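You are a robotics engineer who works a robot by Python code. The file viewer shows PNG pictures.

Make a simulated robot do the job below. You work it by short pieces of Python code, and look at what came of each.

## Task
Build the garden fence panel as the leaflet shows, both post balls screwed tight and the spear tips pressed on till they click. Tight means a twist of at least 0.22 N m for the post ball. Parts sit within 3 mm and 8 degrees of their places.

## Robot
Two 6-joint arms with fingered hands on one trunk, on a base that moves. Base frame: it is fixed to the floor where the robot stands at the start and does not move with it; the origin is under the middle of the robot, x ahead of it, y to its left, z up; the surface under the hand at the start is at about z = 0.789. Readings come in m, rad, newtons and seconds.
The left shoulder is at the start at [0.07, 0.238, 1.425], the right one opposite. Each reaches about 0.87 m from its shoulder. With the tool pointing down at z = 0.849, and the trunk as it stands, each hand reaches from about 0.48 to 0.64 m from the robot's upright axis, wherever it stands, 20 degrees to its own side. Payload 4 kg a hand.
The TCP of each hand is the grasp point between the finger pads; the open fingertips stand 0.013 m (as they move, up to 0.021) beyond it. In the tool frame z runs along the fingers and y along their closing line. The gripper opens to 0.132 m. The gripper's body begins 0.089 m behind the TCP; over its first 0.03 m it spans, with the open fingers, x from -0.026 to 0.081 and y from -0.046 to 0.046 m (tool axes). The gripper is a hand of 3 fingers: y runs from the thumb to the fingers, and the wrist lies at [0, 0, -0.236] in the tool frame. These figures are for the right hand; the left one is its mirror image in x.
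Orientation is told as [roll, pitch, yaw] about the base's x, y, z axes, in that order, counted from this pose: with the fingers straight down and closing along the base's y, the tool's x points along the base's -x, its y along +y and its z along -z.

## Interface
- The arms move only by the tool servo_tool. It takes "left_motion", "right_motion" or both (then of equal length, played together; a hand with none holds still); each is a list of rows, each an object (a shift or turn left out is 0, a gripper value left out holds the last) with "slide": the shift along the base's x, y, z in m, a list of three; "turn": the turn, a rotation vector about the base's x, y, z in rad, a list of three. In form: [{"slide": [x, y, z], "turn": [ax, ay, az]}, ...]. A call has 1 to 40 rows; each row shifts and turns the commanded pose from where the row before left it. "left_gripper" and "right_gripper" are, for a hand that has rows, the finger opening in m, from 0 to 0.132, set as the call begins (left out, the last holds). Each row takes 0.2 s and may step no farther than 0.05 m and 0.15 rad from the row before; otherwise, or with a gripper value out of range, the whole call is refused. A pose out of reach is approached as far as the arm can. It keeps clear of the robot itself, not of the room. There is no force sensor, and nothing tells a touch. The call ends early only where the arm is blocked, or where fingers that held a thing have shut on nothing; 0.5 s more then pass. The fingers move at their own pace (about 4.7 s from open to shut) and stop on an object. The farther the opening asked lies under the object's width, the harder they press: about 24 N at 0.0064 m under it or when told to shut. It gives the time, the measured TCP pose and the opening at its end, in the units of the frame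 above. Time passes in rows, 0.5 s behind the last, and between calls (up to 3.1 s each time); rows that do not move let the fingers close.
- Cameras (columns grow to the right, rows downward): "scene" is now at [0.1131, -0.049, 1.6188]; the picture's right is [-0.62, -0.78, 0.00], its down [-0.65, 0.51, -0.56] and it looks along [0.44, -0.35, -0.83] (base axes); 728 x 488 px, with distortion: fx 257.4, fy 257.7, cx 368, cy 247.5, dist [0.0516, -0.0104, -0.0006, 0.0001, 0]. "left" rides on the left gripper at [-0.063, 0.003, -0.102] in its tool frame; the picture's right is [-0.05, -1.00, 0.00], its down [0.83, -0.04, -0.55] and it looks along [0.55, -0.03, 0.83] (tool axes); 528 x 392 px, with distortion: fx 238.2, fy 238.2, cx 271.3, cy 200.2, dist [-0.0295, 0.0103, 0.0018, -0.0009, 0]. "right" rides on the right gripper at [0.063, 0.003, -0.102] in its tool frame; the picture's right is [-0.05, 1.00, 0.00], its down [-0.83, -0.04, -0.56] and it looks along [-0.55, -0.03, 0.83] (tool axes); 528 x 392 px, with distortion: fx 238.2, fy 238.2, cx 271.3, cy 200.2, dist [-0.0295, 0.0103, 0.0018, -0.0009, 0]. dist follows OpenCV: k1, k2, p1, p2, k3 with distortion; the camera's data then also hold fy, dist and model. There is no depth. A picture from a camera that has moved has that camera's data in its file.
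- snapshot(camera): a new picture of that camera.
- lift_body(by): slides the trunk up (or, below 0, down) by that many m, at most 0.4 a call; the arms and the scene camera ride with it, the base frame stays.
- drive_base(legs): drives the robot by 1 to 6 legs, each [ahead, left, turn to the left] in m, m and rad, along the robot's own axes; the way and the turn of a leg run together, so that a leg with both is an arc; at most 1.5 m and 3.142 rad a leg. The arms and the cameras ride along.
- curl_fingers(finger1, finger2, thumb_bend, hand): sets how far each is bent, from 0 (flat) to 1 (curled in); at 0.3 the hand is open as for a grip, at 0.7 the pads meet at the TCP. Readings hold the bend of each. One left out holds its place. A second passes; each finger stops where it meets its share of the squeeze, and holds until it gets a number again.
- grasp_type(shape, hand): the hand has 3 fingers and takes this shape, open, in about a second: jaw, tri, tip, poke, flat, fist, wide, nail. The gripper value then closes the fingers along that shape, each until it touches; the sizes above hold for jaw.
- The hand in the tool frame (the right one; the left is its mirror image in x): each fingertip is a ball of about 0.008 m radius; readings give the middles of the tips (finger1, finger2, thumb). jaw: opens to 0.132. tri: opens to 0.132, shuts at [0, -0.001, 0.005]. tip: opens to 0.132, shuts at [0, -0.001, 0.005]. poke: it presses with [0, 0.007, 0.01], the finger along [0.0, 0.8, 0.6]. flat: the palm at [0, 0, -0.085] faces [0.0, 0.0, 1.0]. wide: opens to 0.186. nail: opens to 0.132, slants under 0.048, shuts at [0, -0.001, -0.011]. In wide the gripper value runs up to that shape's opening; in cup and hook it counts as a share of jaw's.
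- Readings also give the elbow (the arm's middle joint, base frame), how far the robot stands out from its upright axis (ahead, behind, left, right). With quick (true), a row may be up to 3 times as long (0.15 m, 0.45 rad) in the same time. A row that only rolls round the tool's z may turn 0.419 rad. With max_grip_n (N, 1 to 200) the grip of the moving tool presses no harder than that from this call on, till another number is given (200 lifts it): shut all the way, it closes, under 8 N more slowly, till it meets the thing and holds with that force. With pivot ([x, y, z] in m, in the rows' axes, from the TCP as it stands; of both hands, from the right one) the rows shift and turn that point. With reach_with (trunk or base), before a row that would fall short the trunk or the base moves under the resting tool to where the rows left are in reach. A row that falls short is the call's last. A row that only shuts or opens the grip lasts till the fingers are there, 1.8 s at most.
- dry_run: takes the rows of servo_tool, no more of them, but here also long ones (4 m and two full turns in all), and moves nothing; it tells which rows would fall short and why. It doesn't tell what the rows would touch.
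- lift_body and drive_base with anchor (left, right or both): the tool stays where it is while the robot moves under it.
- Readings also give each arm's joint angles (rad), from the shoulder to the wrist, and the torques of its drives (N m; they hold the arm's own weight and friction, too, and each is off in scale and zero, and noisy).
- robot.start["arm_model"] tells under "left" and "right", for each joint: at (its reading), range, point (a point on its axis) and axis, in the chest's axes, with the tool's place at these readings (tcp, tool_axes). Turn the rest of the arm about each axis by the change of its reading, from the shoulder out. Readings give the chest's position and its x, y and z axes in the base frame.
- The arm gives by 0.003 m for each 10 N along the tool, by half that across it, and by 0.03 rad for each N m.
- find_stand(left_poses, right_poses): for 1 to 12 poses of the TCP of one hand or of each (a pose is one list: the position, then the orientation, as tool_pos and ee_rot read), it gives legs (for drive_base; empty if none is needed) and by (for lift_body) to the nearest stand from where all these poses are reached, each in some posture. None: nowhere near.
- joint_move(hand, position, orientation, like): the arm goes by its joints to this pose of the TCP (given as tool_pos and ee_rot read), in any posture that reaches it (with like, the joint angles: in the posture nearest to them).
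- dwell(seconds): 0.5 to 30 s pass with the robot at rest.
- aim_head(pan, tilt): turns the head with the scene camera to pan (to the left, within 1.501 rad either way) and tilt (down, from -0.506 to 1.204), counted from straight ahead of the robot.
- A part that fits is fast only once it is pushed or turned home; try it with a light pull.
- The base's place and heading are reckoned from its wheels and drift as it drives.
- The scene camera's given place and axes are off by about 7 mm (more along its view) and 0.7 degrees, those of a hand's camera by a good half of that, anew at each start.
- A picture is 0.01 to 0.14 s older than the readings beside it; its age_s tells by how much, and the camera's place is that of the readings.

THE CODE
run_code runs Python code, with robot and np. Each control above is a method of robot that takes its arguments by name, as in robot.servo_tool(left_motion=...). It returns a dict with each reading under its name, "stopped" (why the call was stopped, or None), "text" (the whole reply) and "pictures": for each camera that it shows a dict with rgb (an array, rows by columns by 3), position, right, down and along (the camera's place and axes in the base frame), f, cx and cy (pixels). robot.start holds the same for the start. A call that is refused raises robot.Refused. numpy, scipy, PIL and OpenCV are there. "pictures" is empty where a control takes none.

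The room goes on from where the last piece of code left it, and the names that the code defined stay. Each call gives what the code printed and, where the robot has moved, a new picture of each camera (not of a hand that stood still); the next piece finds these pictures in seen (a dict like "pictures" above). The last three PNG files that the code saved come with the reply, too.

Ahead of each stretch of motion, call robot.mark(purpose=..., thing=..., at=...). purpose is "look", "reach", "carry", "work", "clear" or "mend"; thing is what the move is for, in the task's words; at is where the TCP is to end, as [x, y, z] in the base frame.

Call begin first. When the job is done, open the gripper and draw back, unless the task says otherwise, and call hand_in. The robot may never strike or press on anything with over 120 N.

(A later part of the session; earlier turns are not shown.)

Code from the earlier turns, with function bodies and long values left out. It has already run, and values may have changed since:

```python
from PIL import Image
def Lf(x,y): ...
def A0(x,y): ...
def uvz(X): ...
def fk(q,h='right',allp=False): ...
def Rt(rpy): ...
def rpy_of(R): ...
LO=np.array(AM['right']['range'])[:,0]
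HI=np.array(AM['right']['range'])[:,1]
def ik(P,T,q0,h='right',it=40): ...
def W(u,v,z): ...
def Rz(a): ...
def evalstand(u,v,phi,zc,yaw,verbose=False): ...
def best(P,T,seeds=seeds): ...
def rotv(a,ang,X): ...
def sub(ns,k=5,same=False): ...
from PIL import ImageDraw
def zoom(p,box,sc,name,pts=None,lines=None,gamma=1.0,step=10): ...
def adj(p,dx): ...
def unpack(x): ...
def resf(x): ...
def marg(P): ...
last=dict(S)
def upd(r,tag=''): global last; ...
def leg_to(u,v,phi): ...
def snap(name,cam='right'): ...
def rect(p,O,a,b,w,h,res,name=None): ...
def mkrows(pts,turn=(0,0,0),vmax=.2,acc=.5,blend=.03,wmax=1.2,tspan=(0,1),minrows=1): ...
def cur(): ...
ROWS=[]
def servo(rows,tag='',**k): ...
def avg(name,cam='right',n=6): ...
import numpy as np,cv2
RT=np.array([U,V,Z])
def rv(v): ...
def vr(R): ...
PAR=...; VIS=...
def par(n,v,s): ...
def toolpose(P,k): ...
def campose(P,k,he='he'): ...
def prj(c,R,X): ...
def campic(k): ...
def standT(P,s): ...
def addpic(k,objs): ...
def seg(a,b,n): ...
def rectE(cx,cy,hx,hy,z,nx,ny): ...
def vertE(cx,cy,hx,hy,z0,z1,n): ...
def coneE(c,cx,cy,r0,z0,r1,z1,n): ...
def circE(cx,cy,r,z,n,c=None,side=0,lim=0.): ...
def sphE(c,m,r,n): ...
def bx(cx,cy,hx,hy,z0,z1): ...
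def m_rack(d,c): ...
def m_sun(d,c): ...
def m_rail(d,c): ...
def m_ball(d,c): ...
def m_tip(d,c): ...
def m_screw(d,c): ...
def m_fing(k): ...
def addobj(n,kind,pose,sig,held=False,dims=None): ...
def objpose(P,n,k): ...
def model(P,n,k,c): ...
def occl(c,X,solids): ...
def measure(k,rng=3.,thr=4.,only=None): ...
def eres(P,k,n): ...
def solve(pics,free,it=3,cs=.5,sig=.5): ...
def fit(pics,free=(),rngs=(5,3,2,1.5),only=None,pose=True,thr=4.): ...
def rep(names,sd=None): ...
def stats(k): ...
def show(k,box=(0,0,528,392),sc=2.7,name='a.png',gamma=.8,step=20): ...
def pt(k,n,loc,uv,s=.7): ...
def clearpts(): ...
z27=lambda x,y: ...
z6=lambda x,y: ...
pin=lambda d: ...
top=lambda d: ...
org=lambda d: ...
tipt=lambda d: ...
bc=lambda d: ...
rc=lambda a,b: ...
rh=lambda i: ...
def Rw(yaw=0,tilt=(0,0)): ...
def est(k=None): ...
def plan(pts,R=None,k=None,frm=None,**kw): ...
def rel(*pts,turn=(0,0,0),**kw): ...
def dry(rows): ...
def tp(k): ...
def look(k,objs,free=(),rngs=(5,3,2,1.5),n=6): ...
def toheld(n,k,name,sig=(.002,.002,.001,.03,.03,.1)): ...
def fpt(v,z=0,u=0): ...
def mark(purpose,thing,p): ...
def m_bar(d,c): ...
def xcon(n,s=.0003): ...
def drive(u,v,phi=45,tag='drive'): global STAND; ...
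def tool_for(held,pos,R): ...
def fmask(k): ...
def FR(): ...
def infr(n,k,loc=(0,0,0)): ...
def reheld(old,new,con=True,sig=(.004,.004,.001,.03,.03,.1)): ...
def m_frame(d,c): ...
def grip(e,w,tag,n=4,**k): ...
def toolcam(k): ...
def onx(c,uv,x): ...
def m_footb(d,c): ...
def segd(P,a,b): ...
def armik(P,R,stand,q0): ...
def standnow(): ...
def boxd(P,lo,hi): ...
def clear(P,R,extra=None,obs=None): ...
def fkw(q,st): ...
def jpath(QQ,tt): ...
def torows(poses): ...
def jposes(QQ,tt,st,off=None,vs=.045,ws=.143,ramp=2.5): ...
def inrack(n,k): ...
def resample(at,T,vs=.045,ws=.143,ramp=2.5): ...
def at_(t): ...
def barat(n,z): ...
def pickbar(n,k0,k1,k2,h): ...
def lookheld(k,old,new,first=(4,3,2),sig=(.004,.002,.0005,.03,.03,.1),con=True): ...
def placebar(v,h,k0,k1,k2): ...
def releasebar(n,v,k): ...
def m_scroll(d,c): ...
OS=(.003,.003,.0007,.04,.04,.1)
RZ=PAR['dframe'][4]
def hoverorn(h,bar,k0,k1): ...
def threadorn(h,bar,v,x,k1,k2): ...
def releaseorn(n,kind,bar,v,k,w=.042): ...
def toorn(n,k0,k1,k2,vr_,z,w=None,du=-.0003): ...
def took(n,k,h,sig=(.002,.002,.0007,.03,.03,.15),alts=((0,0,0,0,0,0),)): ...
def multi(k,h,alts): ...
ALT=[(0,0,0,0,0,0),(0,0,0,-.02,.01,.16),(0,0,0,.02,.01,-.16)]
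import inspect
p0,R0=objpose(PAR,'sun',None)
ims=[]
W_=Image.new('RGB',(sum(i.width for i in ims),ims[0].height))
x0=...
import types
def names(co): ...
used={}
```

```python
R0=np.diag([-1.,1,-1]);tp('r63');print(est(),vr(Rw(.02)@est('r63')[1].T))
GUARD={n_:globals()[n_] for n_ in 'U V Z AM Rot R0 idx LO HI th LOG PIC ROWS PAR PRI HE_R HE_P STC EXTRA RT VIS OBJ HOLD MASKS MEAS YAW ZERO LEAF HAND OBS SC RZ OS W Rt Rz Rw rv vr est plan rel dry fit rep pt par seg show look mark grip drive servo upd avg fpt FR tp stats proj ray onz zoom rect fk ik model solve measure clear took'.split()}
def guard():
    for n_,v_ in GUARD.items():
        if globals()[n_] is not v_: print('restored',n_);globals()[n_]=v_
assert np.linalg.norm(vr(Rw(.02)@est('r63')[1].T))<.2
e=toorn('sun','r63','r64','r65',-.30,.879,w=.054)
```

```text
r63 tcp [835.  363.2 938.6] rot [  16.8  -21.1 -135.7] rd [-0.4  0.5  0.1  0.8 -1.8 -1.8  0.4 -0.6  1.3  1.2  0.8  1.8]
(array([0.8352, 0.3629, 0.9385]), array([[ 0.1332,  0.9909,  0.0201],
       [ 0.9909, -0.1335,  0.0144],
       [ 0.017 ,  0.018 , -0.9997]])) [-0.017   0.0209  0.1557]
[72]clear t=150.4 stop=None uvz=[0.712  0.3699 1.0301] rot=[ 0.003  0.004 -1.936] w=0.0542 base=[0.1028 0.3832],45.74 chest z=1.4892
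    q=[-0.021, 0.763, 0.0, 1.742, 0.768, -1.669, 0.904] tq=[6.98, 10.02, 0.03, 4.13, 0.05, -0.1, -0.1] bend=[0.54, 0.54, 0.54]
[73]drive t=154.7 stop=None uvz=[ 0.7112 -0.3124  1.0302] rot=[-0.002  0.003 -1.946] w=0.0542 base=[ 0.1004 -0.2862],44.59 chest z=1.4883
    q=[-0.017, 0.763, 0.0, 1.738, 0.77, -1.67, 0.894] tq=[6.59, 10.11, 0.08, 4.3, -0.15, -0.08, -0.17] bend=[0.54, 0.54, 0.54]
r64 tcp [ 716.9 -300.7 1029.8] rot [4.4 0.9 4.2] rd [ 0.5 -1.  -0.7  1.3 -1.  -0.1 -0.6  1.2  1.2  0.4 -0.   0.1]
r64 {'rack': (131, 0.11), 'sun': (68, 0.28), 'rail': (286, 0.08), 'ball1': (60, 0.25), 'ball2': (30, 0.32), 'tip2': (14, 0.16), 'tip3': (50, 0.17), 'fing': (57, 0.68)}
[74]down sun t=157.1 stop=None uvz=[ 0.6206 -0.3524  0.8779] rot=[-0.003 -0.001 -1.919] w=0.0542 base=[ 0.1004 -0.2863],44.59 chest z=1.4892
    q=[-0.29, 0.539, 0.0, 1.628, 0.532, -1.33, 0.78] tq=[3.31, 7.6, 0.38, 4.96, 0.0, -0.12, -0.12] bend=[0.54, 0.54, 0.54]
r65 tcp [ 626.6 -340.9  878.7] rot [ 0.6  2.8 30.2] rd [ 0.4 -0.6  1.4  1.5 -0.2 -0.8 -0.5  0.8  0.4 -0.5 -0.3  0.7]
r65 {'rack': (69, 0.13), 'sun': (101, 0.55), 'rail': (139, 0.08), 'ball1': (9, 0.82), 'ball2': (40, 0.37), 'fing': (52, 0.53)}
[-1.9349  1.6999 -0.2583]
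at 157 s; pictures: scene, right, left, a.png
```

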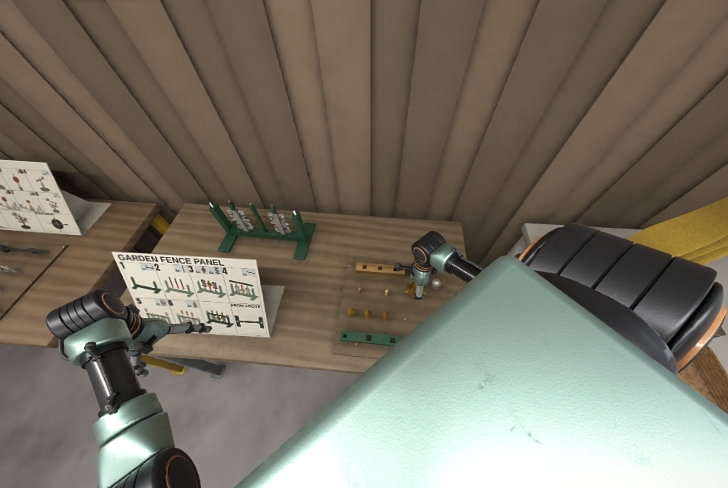

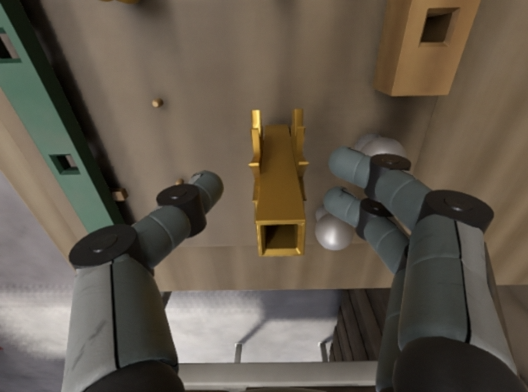

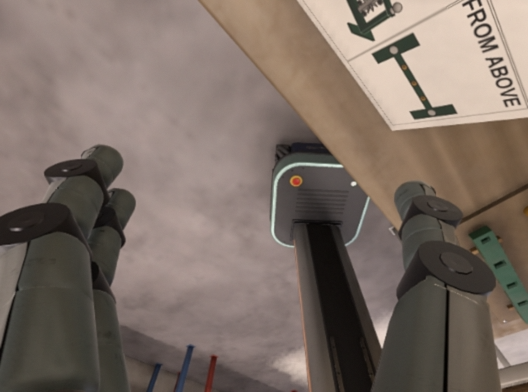

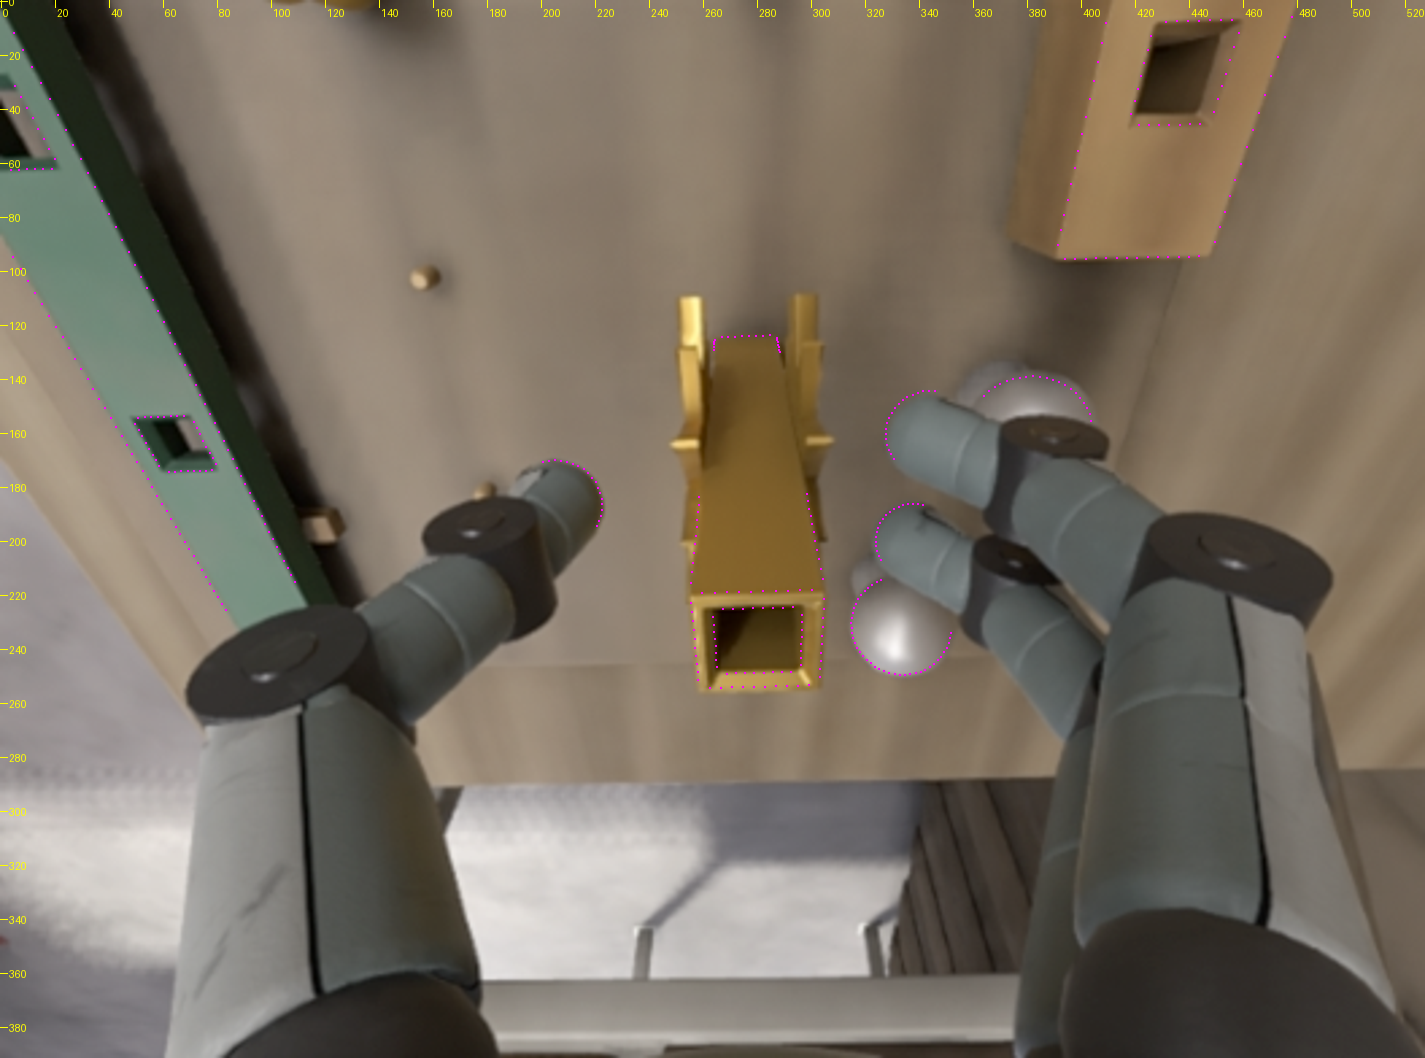

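```python
guard()
sd=fit(['r64','r65'],['osun','dsun'],rngs=(2.5,2,1.5));rep(['osun','dsun'],sd);stats('r65')
e=est('r65')[0]-np.r_[PAR['osun'][:2],.879];print(e)
r=grip(e*.85,0.0,'grip sun',n=6,max_grip_n=20)
took('sun','r66','sn',alts=ALT);show('r66',(180,60,400,320),5)
```

```text
osun [ 628.9 -342.5   -0.    -0.    -0.    11. ] +- [0.1 0.2 0.  0.  0.  6.3]
dsun [  9.1   6.4 123.6] +- [0.  0.  0.2]
r65 {'rack': (69, 0.13), 'sun': (100, 0.3), 'rail': (139, 0.07), 'ball1': (9, 0.8), 'ball2': (40, 0.31), 'fing': (52, 0.53)}
[-0.0022  0.0016 -0.0003]
[75]grip sun t=158.9 stop=None uvz=[ 0.6228 -0.3555  0.8795] rot=[-0.003 -0.001 -1.919] w=0.0265 base=[ 0.1003 -0.2864],44.59 chest z=1.4891
    q=[-0.29, 0.548, 0.0, 1.621, 0.541, -1.325, 0.778] tq=[3.54, 7.87, 0.64, 5.49, -0.15, -0.09, 0.0] bend=[0.62, 0.62, 0.63]
[[0.0117, 0.0222, 0.0051], [-0.0116, 0.0216, 0.005], [-0.0001, -0.0177, 0.0031]]
osn [  0.1   1.  -88.5   0.7  -3.3 -19.8] +- 
[40. 34. 26.]
r66 tcp [ 629.1 -343.4  878.4] rot [-0.7  3.3 30.8] rd [ 0.2  0.7 -1.9  0.3  0.3 -0.9 -0.3 -0.8  0.2  0.5  0.   0.9]
osn [ -0.    0.8 -88.5   3.5   6.4 -39.1] +- [ 0.3  0.3  0.3  2.5  2.1 10.6]
r66 {'rack': (60, 0.2), 'rail': (153, 0.06), 'ball1': (19, 0.89), 'ball2': (29, 0.24), 'sn': (69, 0.39)}
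at 159 s; pictures: scene, right, a.png
```

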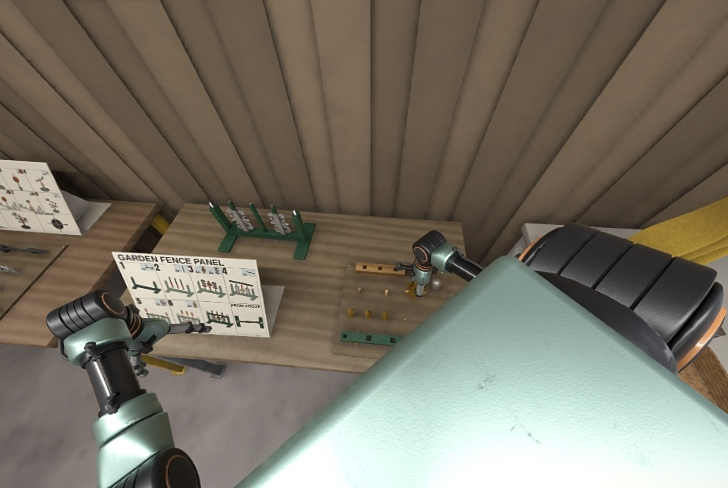

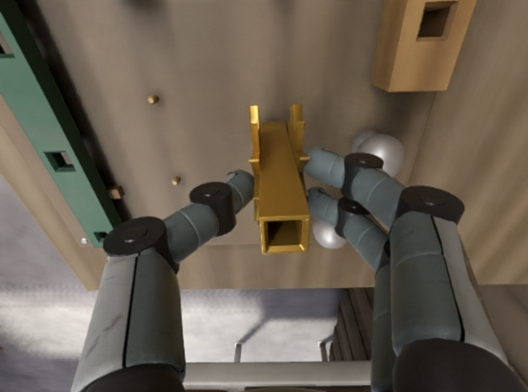

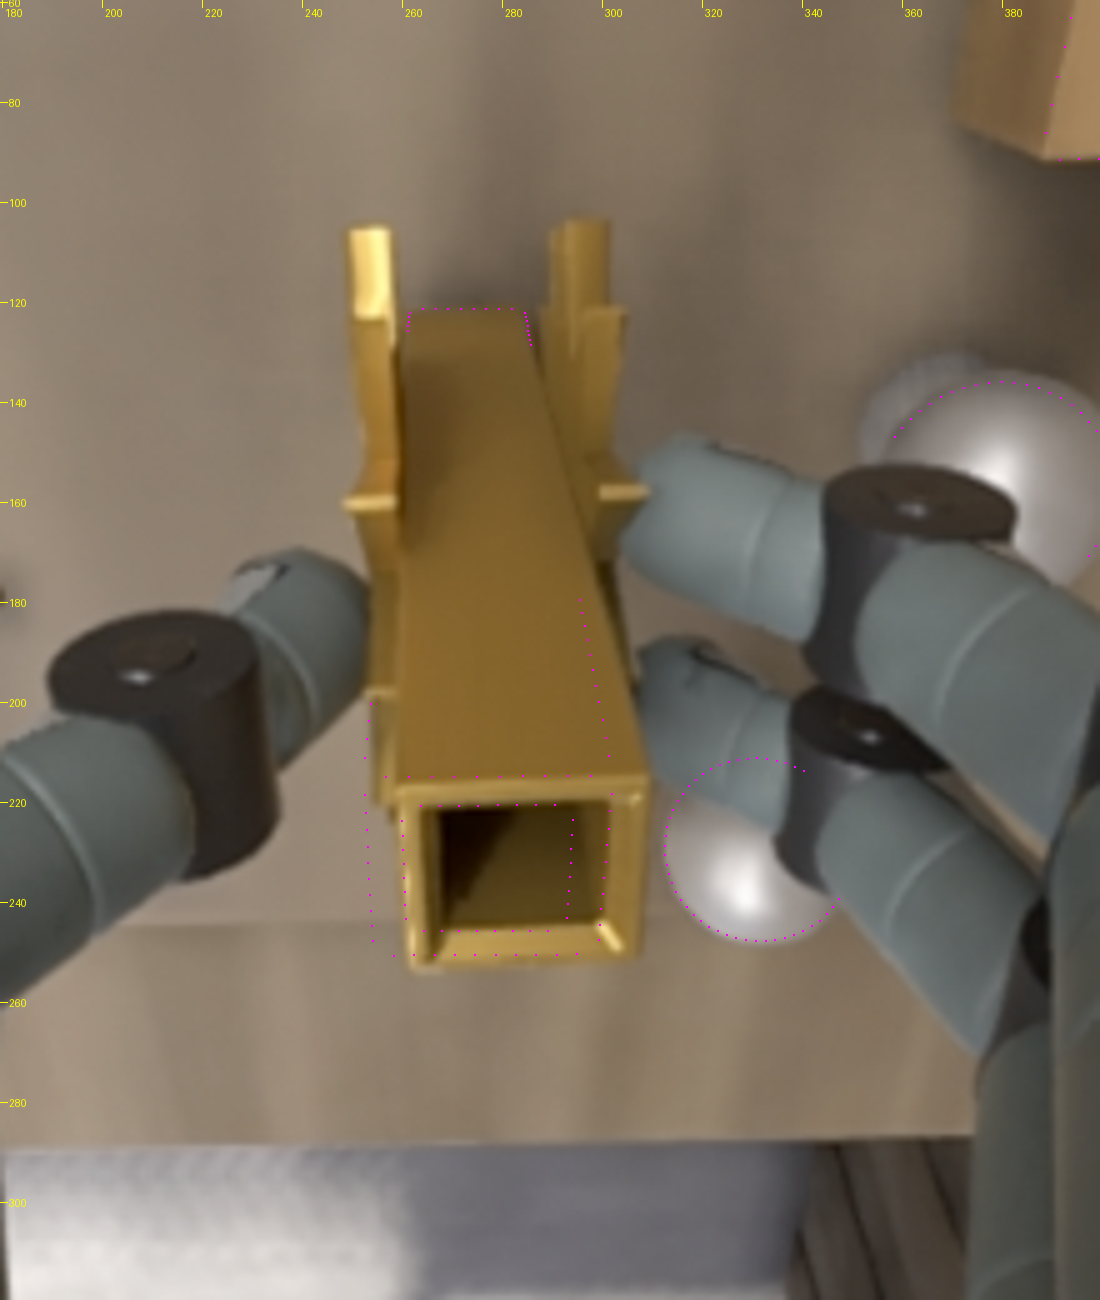

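```python
multi('r66','sn',[(0,0,0,0,.02,0),(0,0,0,0,.025,.03),(0,0,0,0,.02,.06)])
mark('carry','sun ornament',fpt(0,RZ+.089))
p,A=est('r66')
rows=plan([p+[0,0,.09],[.745,standnow()[1]-.03,1.05]],Rw(.0),'r66',tspan=(.4,1),blend=.04);assert dry(rows);r=servo(rows,'lift');print(r['right_fingertips'])
lookheld('r67','sn','sn1',sig=OS,con=False);show('r67',(180,60,400,320),4)
```

```text
[74. 74. 74.]
r66 tcp [ 629.1 -343.4  878.4] rot [-0.7  3.3 30.8] rd [ 0.2  0.7 -1.9  0.3  0.3 -0.9 -0.3 -0.8  0.2  0.5  0.   0.9]
osn [ -0.3   1.2 -87.6  -0.1  30.5 -10.2] +- [0.3 0.2 0.2 2.1 2.2 6.5]
r66 {'rack': (60, 0.2), 'rail': (153, 0.06), 'ball1': (19, 0.89), 'ball2': (29, 0.24), 'sn': (104, 0.2)}
[76]lift t=161.0 stop=None uvz=[ 0.7432 -0.3192  1.0516] rot=[ 0.     0.005 -1.954] w=0.0261 base=[ 0.1003 -0.2864],44.59 chest z=1.4895
    q=[0.059, 0.813, 0.0, 1.667, 0.82, -1.691, 0.857] tq=[8.1, 11.19, 0.37, 4.53, -0.15, -0.04, -0.11] bend=[0.62, 0.62, 0.64]
[[0.0117, 0.0222, 0.0051], [-0.0116, 0.0216, 0.005], [-0.0001, -0.0177, 0.0031]]
r67 tcp [ 748.5 -307.5 1051.6] rot [ 3.7 -0.6 -4.5] rd [ 0.3 -0.3  0.  -1.2 -0.5 -0.4 -0.4  0.4  0.6  1.1  0.1  0.4]
r67 {'rack': (108, 0.12), 'rail': (281, 0.08), 'ball1': (24, 0.3), 'ball2': (6, 0.82), 'tip2': (13, 0.13), 'tip3': (55, 0.17), 'sn1': (94, 0.15)}
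osn1 [ -1.    2.6 -87.   10.6  37.5  -2.9] +- [0.2 0.2 0.2 1.8 1.9 6.5]
at 161 s; pictures: scene, right, a.png
```

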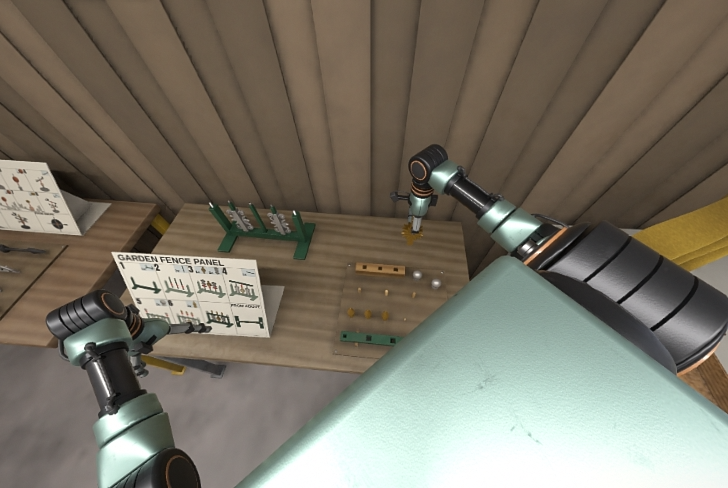

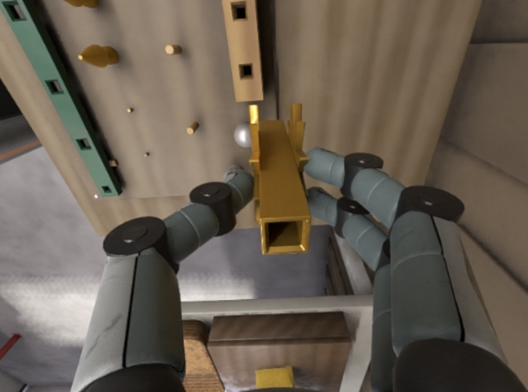

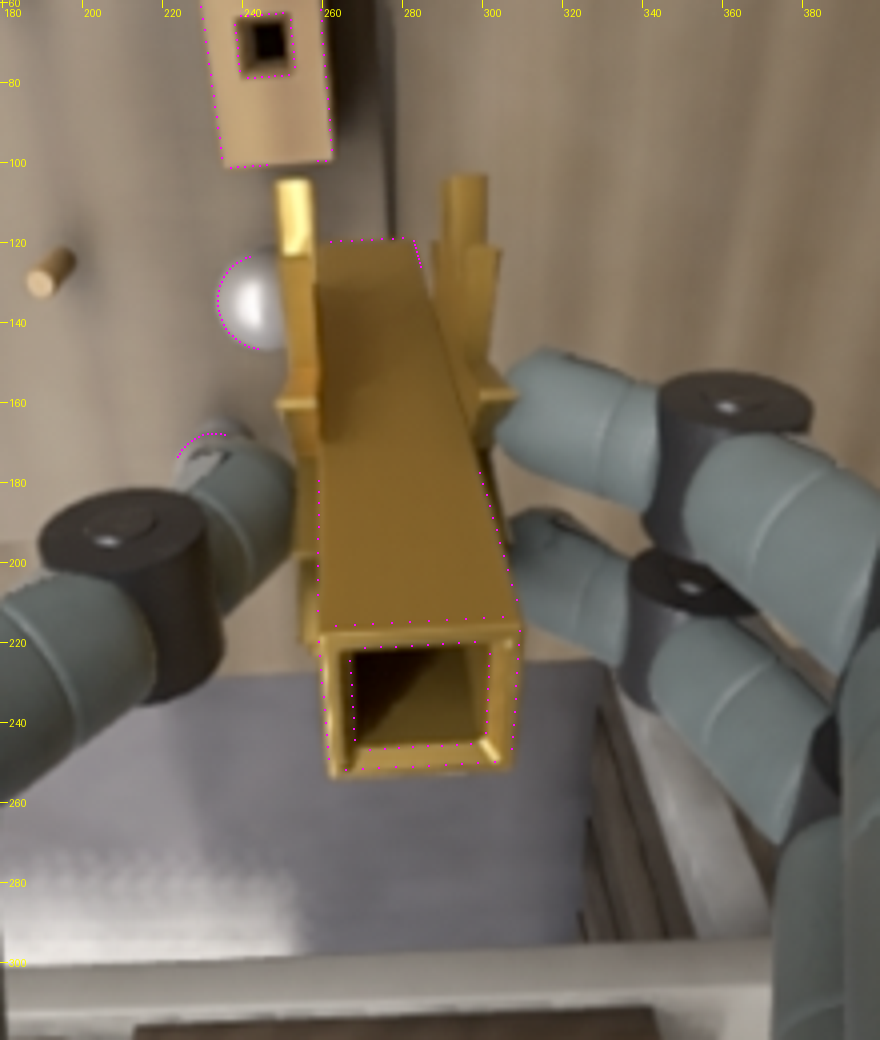

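```python
guard()
drive(.105,.32)
lookheld('r68','sn1','sn2',first=(8,6,4,3,2),sig=OS,con=False);show('r68',name='b.png',sc=2)
ok=len(eres(PAR,'r68','frame'))>100 and np.std(eres(PAR,'r68','frame'))<.6;print(ok)
if ok:
    x=hoverorn('sn2','fb2','r68','r69');print(infr('fb2',None,(0,0,.195)));show('r69',(160,40,400,300),5)
```

```text
[77]drive t=165.0 stop=None uvz=[0.7602 0.2906 1.0514] rot=[ 0.001  0.001 -1.939] w=0.0256 base=[0.1175 0.3102],45.11 chest z=1.4895
    q=[0.059, 0.812, 0.0, 1.667, 0.819, -1.691, 0.857] tq=[7.25, 12.23, -0.06, 5.16, 0.02, 0.08, -0.06] bend=[0.62, 0.62, 0.64]
r68 tcp [ 762.   303.4 1051. ] rot [ 1.6 -2.2 10.3] rd [-0.5 -0.9 -0.7  0.6 -1.1 -0.1  0.6  1.1  0.4 -0.  -1.2  0.2]
r68 {'frame': (209, 0.26), 'rack': (92, 0.12), 'rail': (3, 0.41), 'ball1': (25, 0.24), 'ball2': (23, 0.35), 'tip1': (17, 0.14), 'tip2': (23, 0.16), 'tip3': (30, 0.2), 'sw2': (4, 0.45), 'fb1': (4, 0.19), 'fb2': (74, 0.13), 'fb3': (58, 0.16), 'fs1': (22, 0.53), 'fs2': (62, 0.43), 'sn2': (64, 0.14)}
osn2 [  0.4   1.6 -86.1  -2.2  25.4 -17.8] +- [0.3 0.2 0.3 1.7 2.2 9.2]
True
[78]hover t=166.7 stop=None uvz=[0.8344 0.2681 1.0892] rot=[ 0.025  0.001 -1.929] w=0.0256 base=[0.1175 0.3102],45.11 chest z=1.4893
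    q=[0.253, 0.855, 0.0, 1.443, 0.82, -1.717, 0.677] tq=[8.97, 12.32, 0.07, 4.38, -0.19, 0.11, -0.1] bend=[0.62, 0.62, 0.64]
[[0.0124, 0.0205, 0.0043], [-0.0121, 0.0211, 0.0049], [-0.0003, -0.0191, 0.0043]]
r69 tcp [ 835.9  281.9 1088.4] rot [  1.6 -24.   20.1] rd [-0.9 -0.3 -1.4  0.3  0.9  0.9  1.1  0.4 -0.4  0.4 -0.1 -0.8]
r69 {'frame': (94, 0.17), 'rack': (94, 0.07), 'ball1': (26, 0.31), 'ball2': (24, 0.25), 'sw2': (4, 0.24), 'footb': (12, 0.05), 'fb2': (42, 0.21), 'fb3': (38, 0.12), 'fs2': (45, 0.53), 'sn2a': (60, 0.2)}
osn2a [  0.2   2.1 -85.9  -0.4  26.  -29.2] +- [0.3 0.2 0.3 1.8 2.3 9.2]
sn2a r69 in frame mm [ -0.2  -1.  212.7] rot [ 1.3  2.  -5. ]
fb2 None in frame mm [ -0.2  -0.6 198.3] rot [ 3.5 -4.9 16.6]
(array([-0.0002, -0.0006,  0.1983]), array([ 0.0035, -0.0049,  0.0166]))
at 167 s; pictures: scene, right, left, b.png, a.png
```

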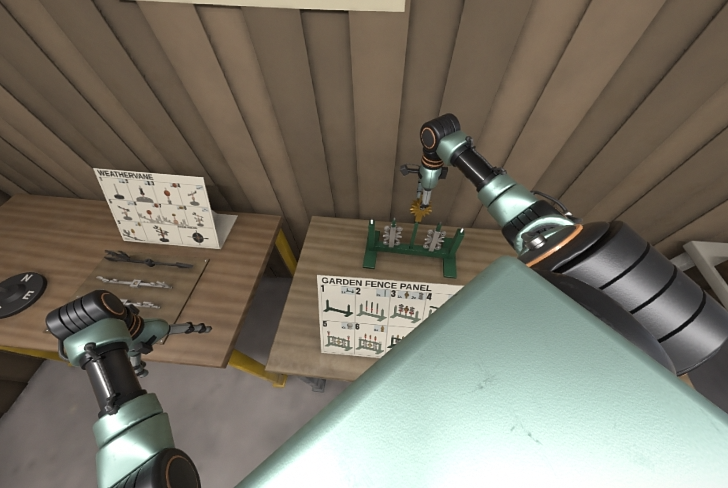

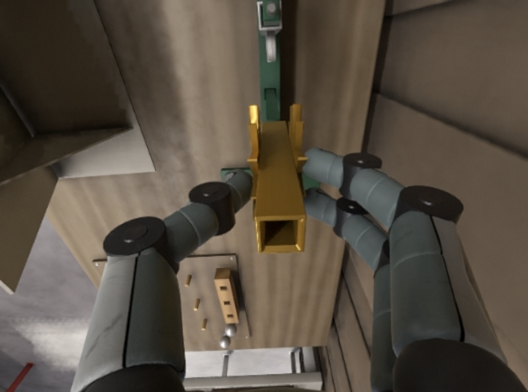

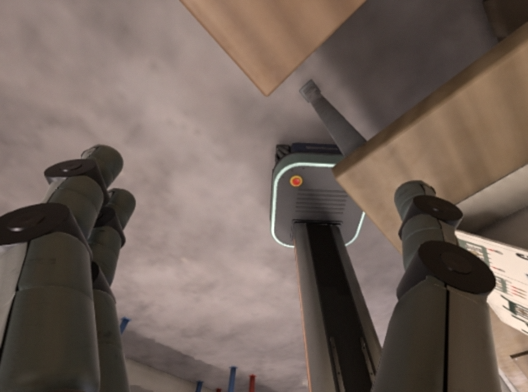

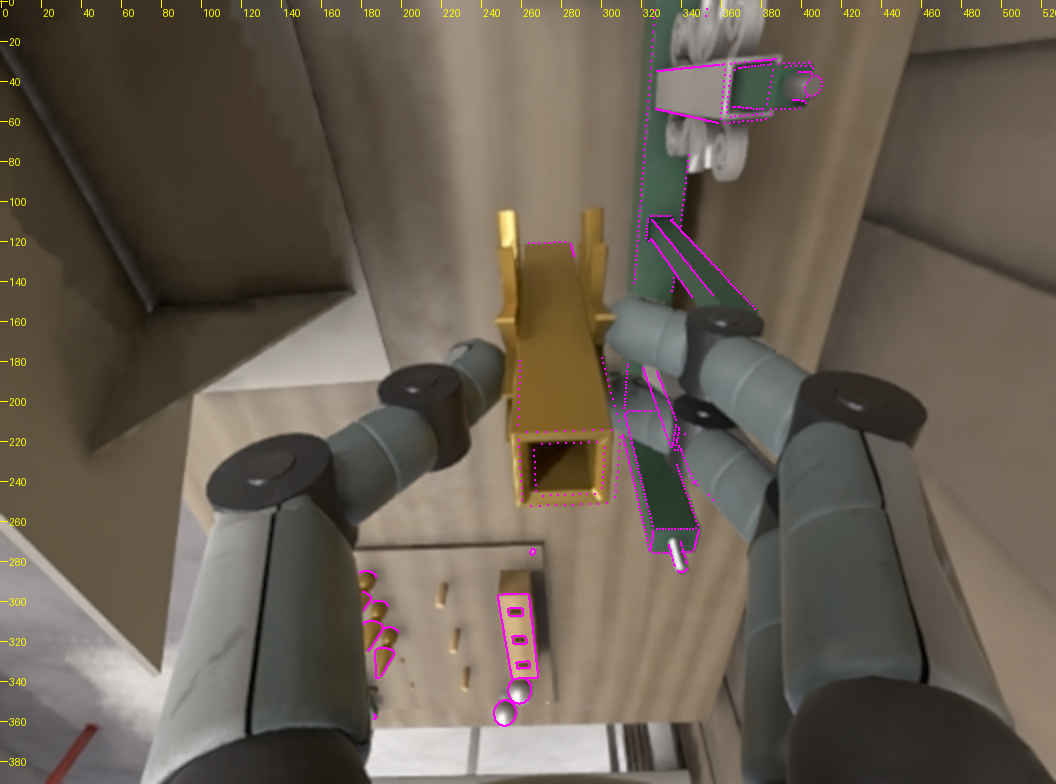

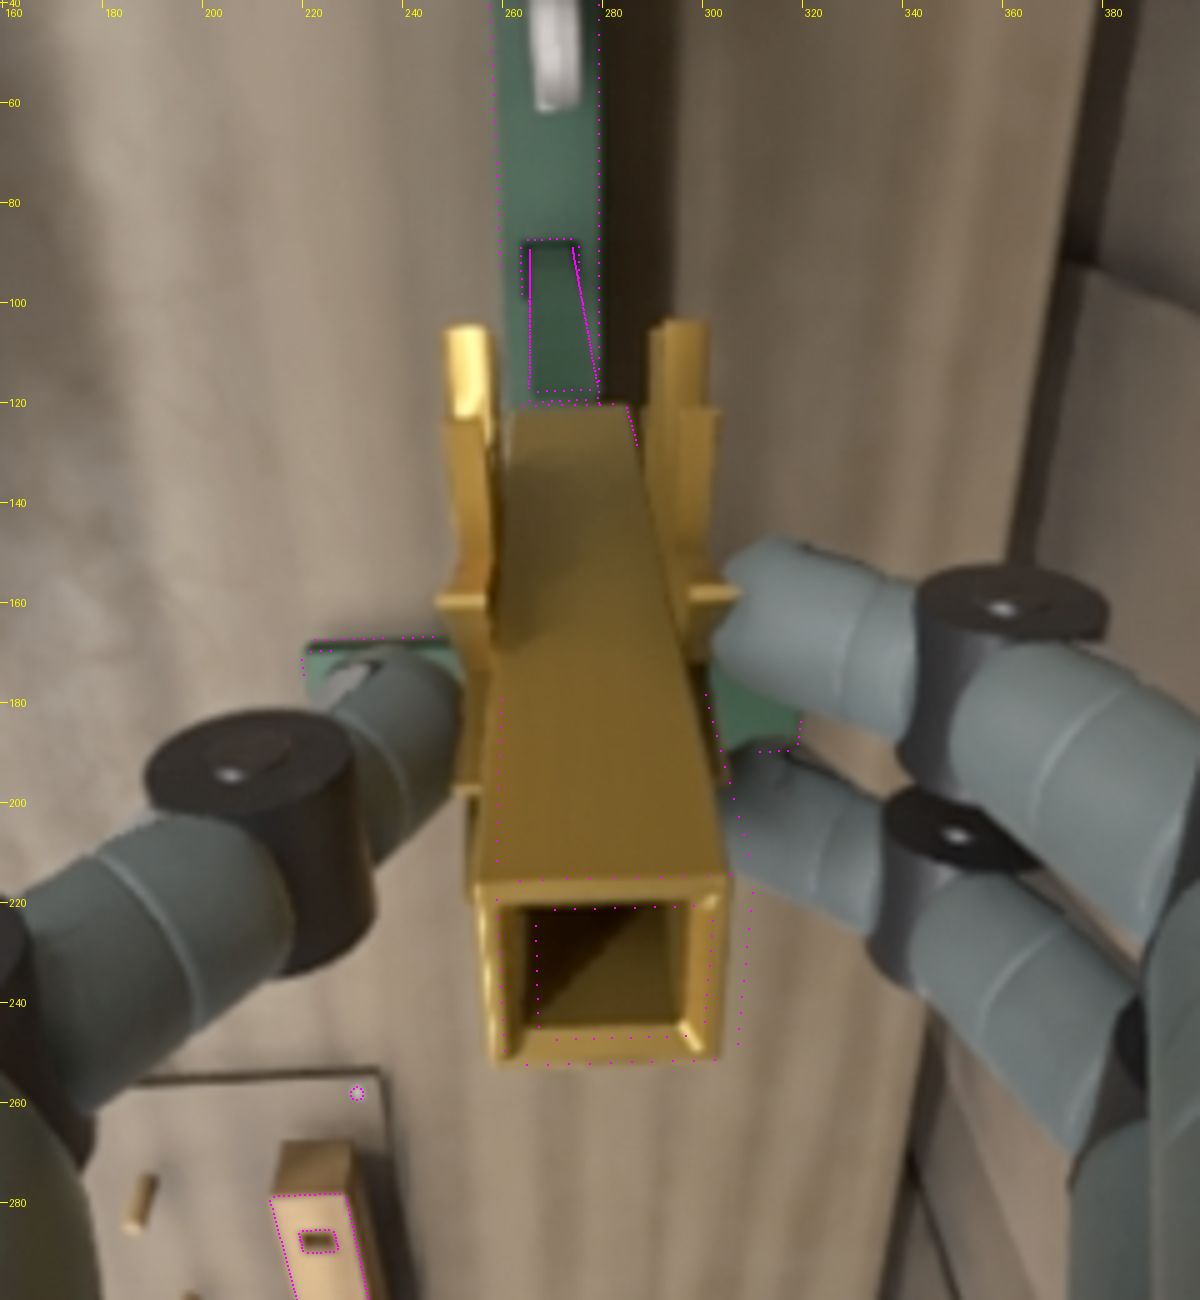

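```python
multi('r69','sn2a',[(0,0,0,0,-.014,0),(0,0,0,0,-.018,0),(0,0,0,0,-.01,0.02)]);x,a=infr('sn2a','r69');show('r69',(220,80,340,280),5)
```

```text
[66. 61. 66.]
r69 tcp [ 835.9  281.9 1088.4] rot [  1.6 -23.9  20.1] rd [-1.  -0.3 -1.4  0.3  1.   0.9  1.1  0.4 -0.4  0.4  0.1 -0.8]
osn2a [  0.6   2.  -85.9  -1.5  11.2  -2.4] +- [0.2 0.2 0.2 1.6 1.7 6.1]
r69 {'frame': (102, 0.2), 'rack': (94, 0.08), 'ball1': (26, 0.31), 'ball2': (24, 0.25), 'sw2': (4, 0.23), 'footb': (10, 0.04), 'fb2': (44, 0.22), 'fb3': (41, 0.12), 'fs2': (47, 0.54), 'sn2a': (96, 0.27)}
sn2a r69 in frame mm [  0.2  -1.  212.7] rot [  0.  -12.7  21.8]
at 167 s; pictures: a.png
```

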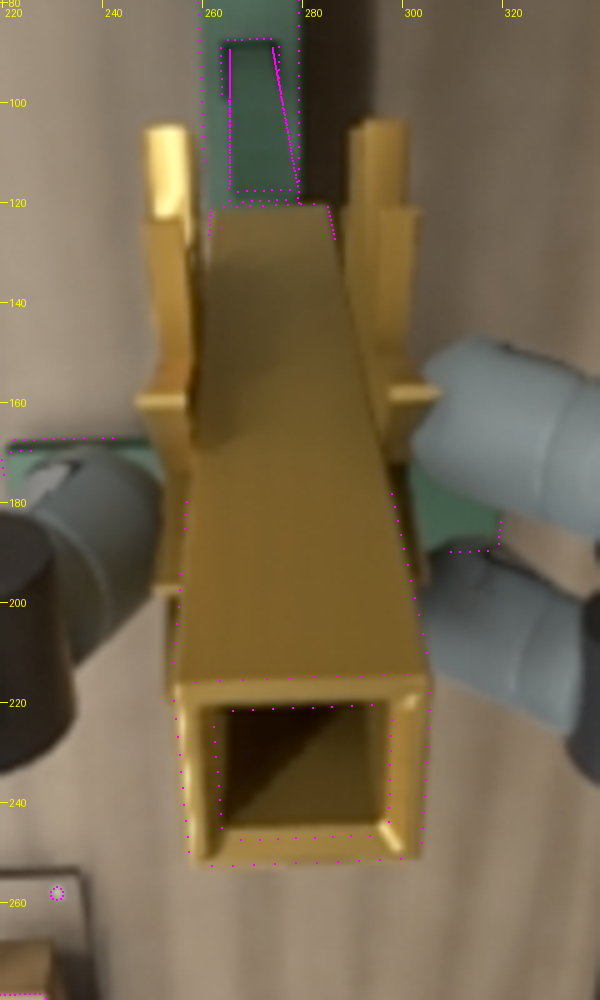

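```python
guard()
t_=infr('fb2',None,(0,0,.195))[0];d=t_[:2]-x[:2]+[.0008,0]
rows=rel([*(d*.6),-.006],[*d,-.04],turn=(0,.010,0),vmax=.04,blend=.003);assert dry(rows);r=servo(rows,'thread');print(r['right_fingertips'])
lookheld('r70','sn2a','sn2b',sig=(.003,.003,.003,.04,.04,.1),con=False);multi('r70','sn2b',[(0,0,0,0,0,0),(0,0,0,0,.012,0),(0,0,0,0,-.012,0)]);x1,a=infr('sn2b','r70');show('r70',(150,0,400,300),4,'b.png')
assert r['stopped'] is None and abs(x1[2]-x[2]+.04)<.003 and np.abs(a[:2]).max()<.03
tp_=infr('sn2b','r70',(0,0,.085))[0];d=-tp_[:2]*.7
rows=rel([*d,.9165-est('r70')[0][2]],vmax=.09);assert dry(rows);r=servo(rows,'slide down');print(r['right_fingertips'])
lookheld('r71','sn2b','sn2c',sig=(.003,.003,.003,.04,.04,.1),con=False);x2,a=infr('sn2c','r71');show('r71')
```

```text
fb2 None in frame mm [ -0.2  -0.6 198.3] rot [ 3.5 -4.9 16.6]
[79]thread t=168.3 stop=None uvz=[0.832  0.2696 1.0483] rot=[ 0.015  0.    -1.93 ] w=0.0256 base=[0.1175 0.3102],45.11 chest z=1.4893
    q=[0.251, 0.785, 0.0, 1.356, 0.749, -1.655, 0.623] tq=[9.27, 12.12, 0.27, 4.86, -0.1, 0.06, -0.11] bend=[0.62, 0.62, 0.64]
[[0.0124, 0.0205, 0.0043], [-0.0121, 0.0211, 0.0049], [-0.0003, -0.0191, 0.0043]]
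r70 tcp [ 835.3  283.5 1048.2] rot [ -0.5 -14.1  20.1] rd [ 1.2  0.1 -0.2 -0.6  0.8 -0.3 -1.4 -0.1  0.9  1.6 -0.3  0.2]
r70 {'frame': (145, 0.26), 'rack': (94, 0.09), 'ball1': (27, 0.32), 'ball2': (24, 0.26), 'sw1': (5, 0.3), 'sw2': (4, 0.35), 'fb2': (33, 0.37), 'fb3': (26, 0.13), 'fs2': (40, 0.56), 'sn2b': (82, 0.17)}
osn2b [  0.9   1.9 -85.4  -3.3   9.1   1.6] +- [0.2 0.2 0.2 1.6 1.8 6.2]
[64. 44. 42.]
r70 tcp [ 835.3  283.5 1048.2] rot [ -0.5 -14.1  20.1] rd [ 1.2  0.1 -0.2 -0.6  0.8 -0.3 -1.4 -0.1  0.9  1.6 -0.3  0.2]
osn2b [  0.9   1.9 -85.4  -3.6   9.    1.7] +- [0.2 0.2 0.2 1.6 1.8 6.1]
r70 {'frame': (152, 0.27), 'rack': (94, 0.09), 'ball1': (27, 0.32), 'ball2': (26, 0.31), 'sw1': (5, 0.3), 'sw2': (5, 0.48), 'fb2': (33, 0.36), 'fb3': (26, 0.13), 'fs2': (44, 0.57), 'sn2b': (92, 0.25)}
sn2b r70 in frame mm [ -1.    0.3 172.9] rot [-4.2 -5.2 25.9]
sn2b r70 in frame mm [ -1.5   0.7 257.9] rot [-4.2 -5.2 25.9]
[80]slide down t=170.4 stop=None uvz=[0.8345 0.2695 0.9172] rot=[ 0.015  0.    -1.93 ] w=0.0256 base=[0.1175 0.3102],45.11 chest z=1.4893
    q=[0.337, 0.588, 0.0, 0.923, 0.559, -1.342, 0.428] tq=[10.06, 11.01, 0.27, 5.6, -0.11, -0.05, -0.07] bend=[0.62, 0.62, 0.64]
[[0.0124, 0.0205, 0.0043], [-0.0121, 0.0211, 0.0049], [-0.0003, -0.0191, 0.0043]]
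r71 tcp [836.5 283.1 916.6] rot [ -1.4 -13.9  21.4] rd [-0.2 -0.8 -1.  -1.5  0.9  0.1  0.2  0.9  0.2 -2.2 -0.2 -0. ]
r71 {'frame': (122, 0.31), 'rack': (74, 0.07), 'rail': (27, 0.11), 'sw1': (3, 0.36), 'sw2': (2, 0.37), 'fb1': (1, 0.02), 'footb': (12, 0.12), 'fb2': (62, 0.27), 'fs1': (32, 0.39), 'fs2': (10, 0.27), 'sn2c': (79, 0.14)}
osn2c [  0.9   2.2 -85.5   0.9   7.2  -5.7] +- [0.2 0.2 0.3 2.2 1.9 7.3]
sn2c r71 in frame mm [ 0.1  0.2 41.2] rot [-0.6 -6.7 19.8]
at 170 s; pictures: scene, right, b.png, a.png
```

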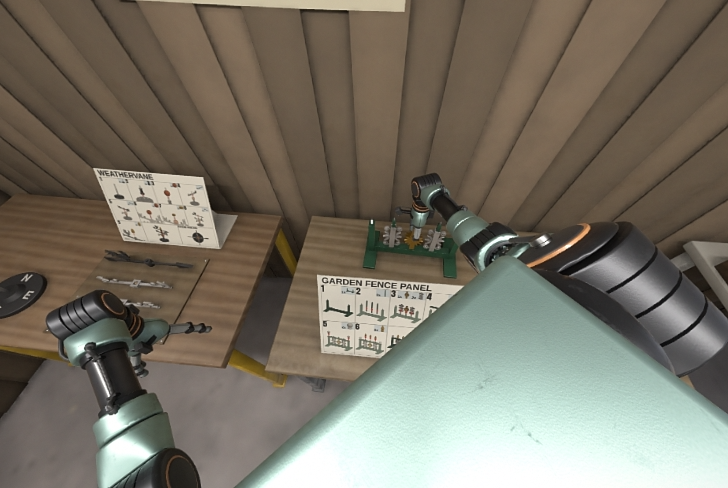

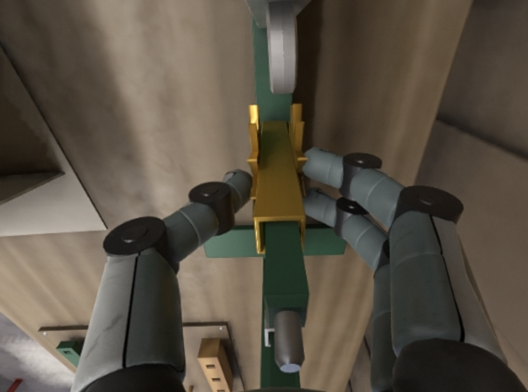

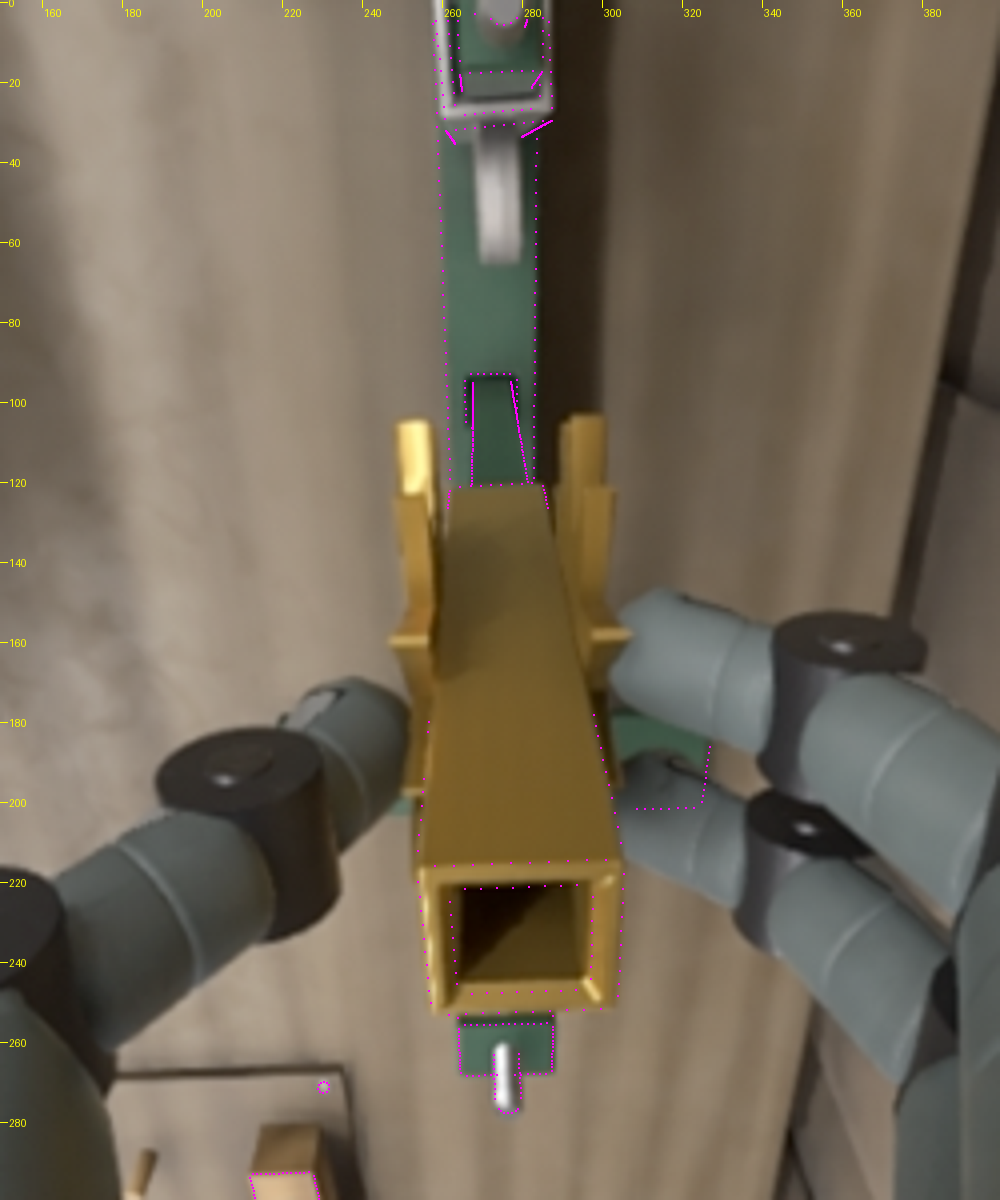

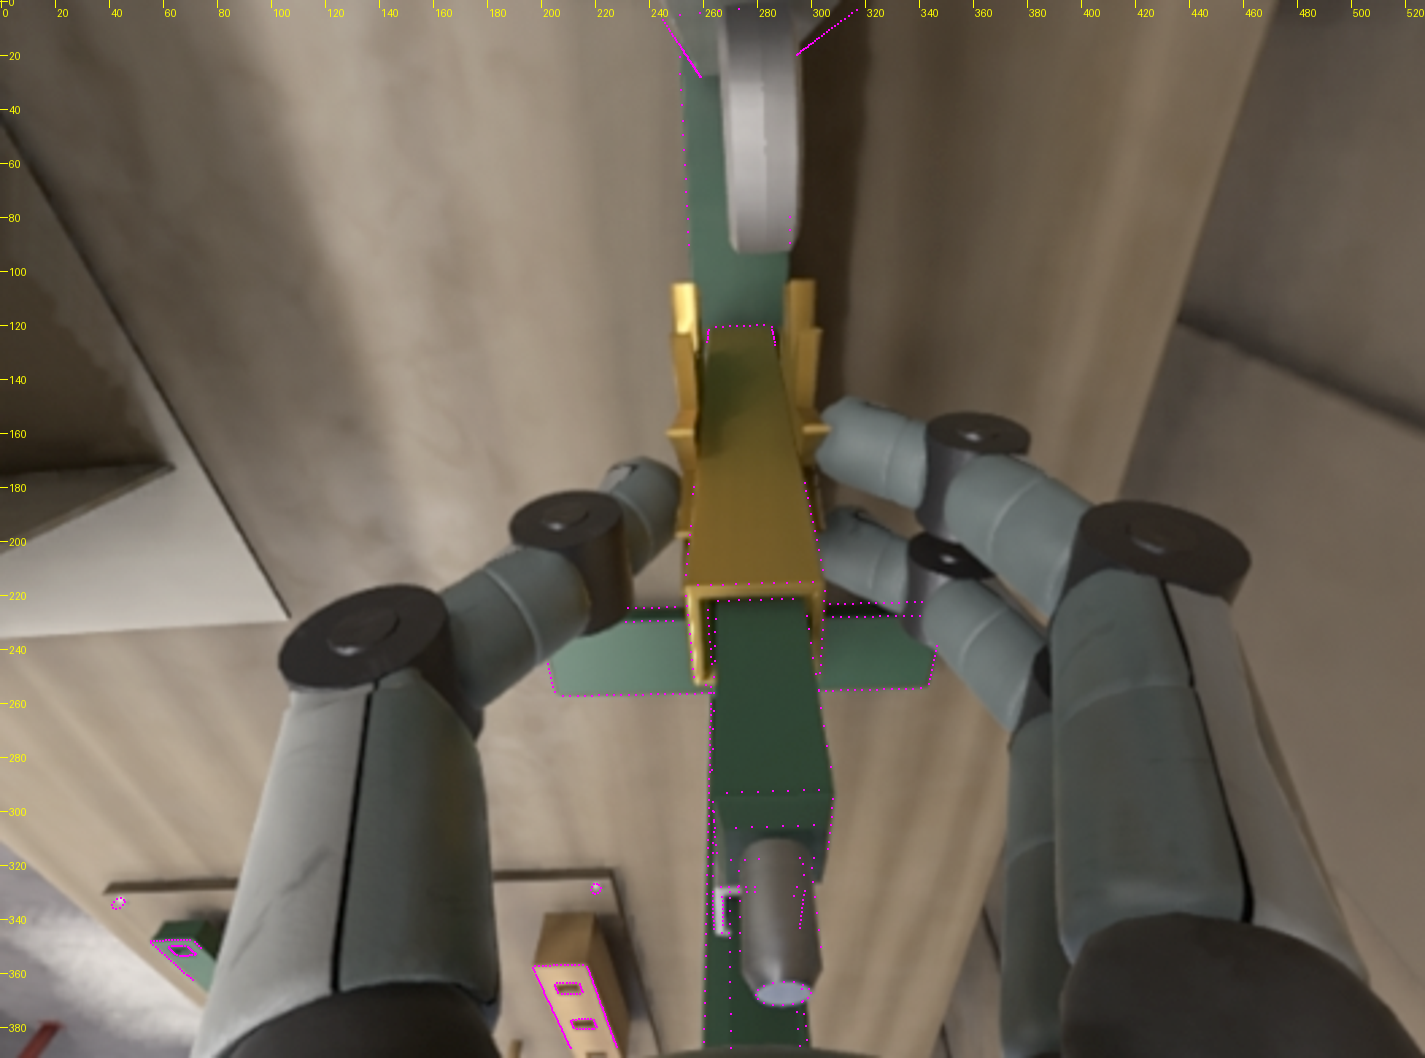

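```python
guard()
x=releaseorn('fsun','sun','fb2',0,'r72',w=.046)
pr,Rr=objpose(PAR,'rail',None);print(pr,vr(Rr))
ims=[]
for k in ['r65','r56']:
    im=rect(campic(k),pr+Rr@[.0149,-.19,.01],Rr[:,1],-Rr[:,2],.3,.04,.0002);im=Image.fromarray((255*(im/255.)**.6).astype(np.uint8));dd=ImageDraw.Draw(im)
    for z_ in (0,-.010,-.012,-.014,-.016):
        Y=(.01-z_)/.0002
        for X in range(0,1500,100): dd.line([X,Y,X+8,Y],fill='red')
    ims.append(im)
W_=Image.new('RGB',(1500,410))
for j,i in enumerate(ims): W_.paste(i,(0,j*205))
W_.save('a.png')
q0=last['right_joint angles']
for vv in (-.15,-.2,-.25,-.3):
    print(vv,[ (np.round(o[0],2).tolist(),round(float(o[1]),4)) for o in [armik(np.r_[pr[:2],z_],Rw(.02),(.1,vv,45,1.489),[0,.5,0,1.8,.5,-1.4,1]) for z_ in (.81,.95)]])
print(LO,HI)
```

```text
[81]open t=171.6 stop=None uvz=[0.8332 0.2695 0.9175] rot=[ 0.015  0.    -1.93 ] w=0.0465 base=[0.1175 0.3102],45.11 chest z=1.4893
    q=[0.333, 0.588, 0.0, 0.927, 0.559, -1.344, 0.431] tq=[9.82, 10.79, 0.28, 4.73, -0.06, -0.01, -0.08] bend=[0.56, 0.56, 0.56]
r72 tcp [836.  283.  917.5] rot [ -1.2 -15.1  21.2] rd [ 0.3 -0.7  0.  -1.2 -0.1  0.6 -0.4  0.8 -0.1  0.5 -0.1 -0.6]
r72 {'frame': (156, 0.23), 'rack': (75, 0.08), 'rail': (18, 0.21), 'sw1': (5, 0.67), 'sw2': (4, 0.78), 'fb1': (3, 0.21), 'footb': (26, 0.09), 'fb2': (69, 0.12), 'fs1': (51, 0.36), 'fs2': (9, 0.48), 'fsun': (59, 0.2)}
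ofsun [838.2 284.5  35.4  18.7   4.6  36.9] +- [0.3 0.8 0.5 6.8 2.4 8.9]
ofb2 [838.4 284.9   3.3   6.5  -0.5 -17.2] +- [0.4 0.7 0.2 3.7 2.1 9.6]
fsun r72 in frame mm [-0.1 -0.5 35.4] rot [18.7  4.7 40.9]
fb2 r72 in frame mm [ -0.1  -1.4 208.3] rot [  6.5  -0.5 -13.1]
[ 0.4575 -0.2767  0.8111] [-0.      0.      0.0216]
-0.15 [([-0.66, 0.35, 0.0, 1.69, 0.32, -1.03, 0.81], 0.0), ([-0.91, 0.76, 0.0, 2.22, 0.47, -1.2, 1.23], 0.0)]
-0.2 [([-0.56, 0.23, 0.0, 1.69, 0.21, -1.12, 0.79], 0.0), ([-0.73, 0.47, 0.0, 2.21, 0.35, -1.44, 1.04], 0.0)]
-0.25 [([-0.46, 0.11, 0.0, 1.65, 0.1, -1.19, 0.77], 0.0), ([-0.58, 0.21, 0.0, 2.18, 0.18, -1.58, 0.89], 0.0)]
-0.3 [([-0.36, -0.0, 0.0, 1.59, -0.0, -1.23, 0.77], 0.0), ([-0.46, -0.0, 0.0, 2.11, -0.0, -1.66, 0.76], 0.0)]
[-1.1519 -0.4014  0.      0.0349 -2.8623 -2.0071 -3.002 ] [2.9671 2.5656 0.     2.5133 2.8623 2.0071 3.002 ]
at 172 s; pictures: scene, right, b.png, a.png
```

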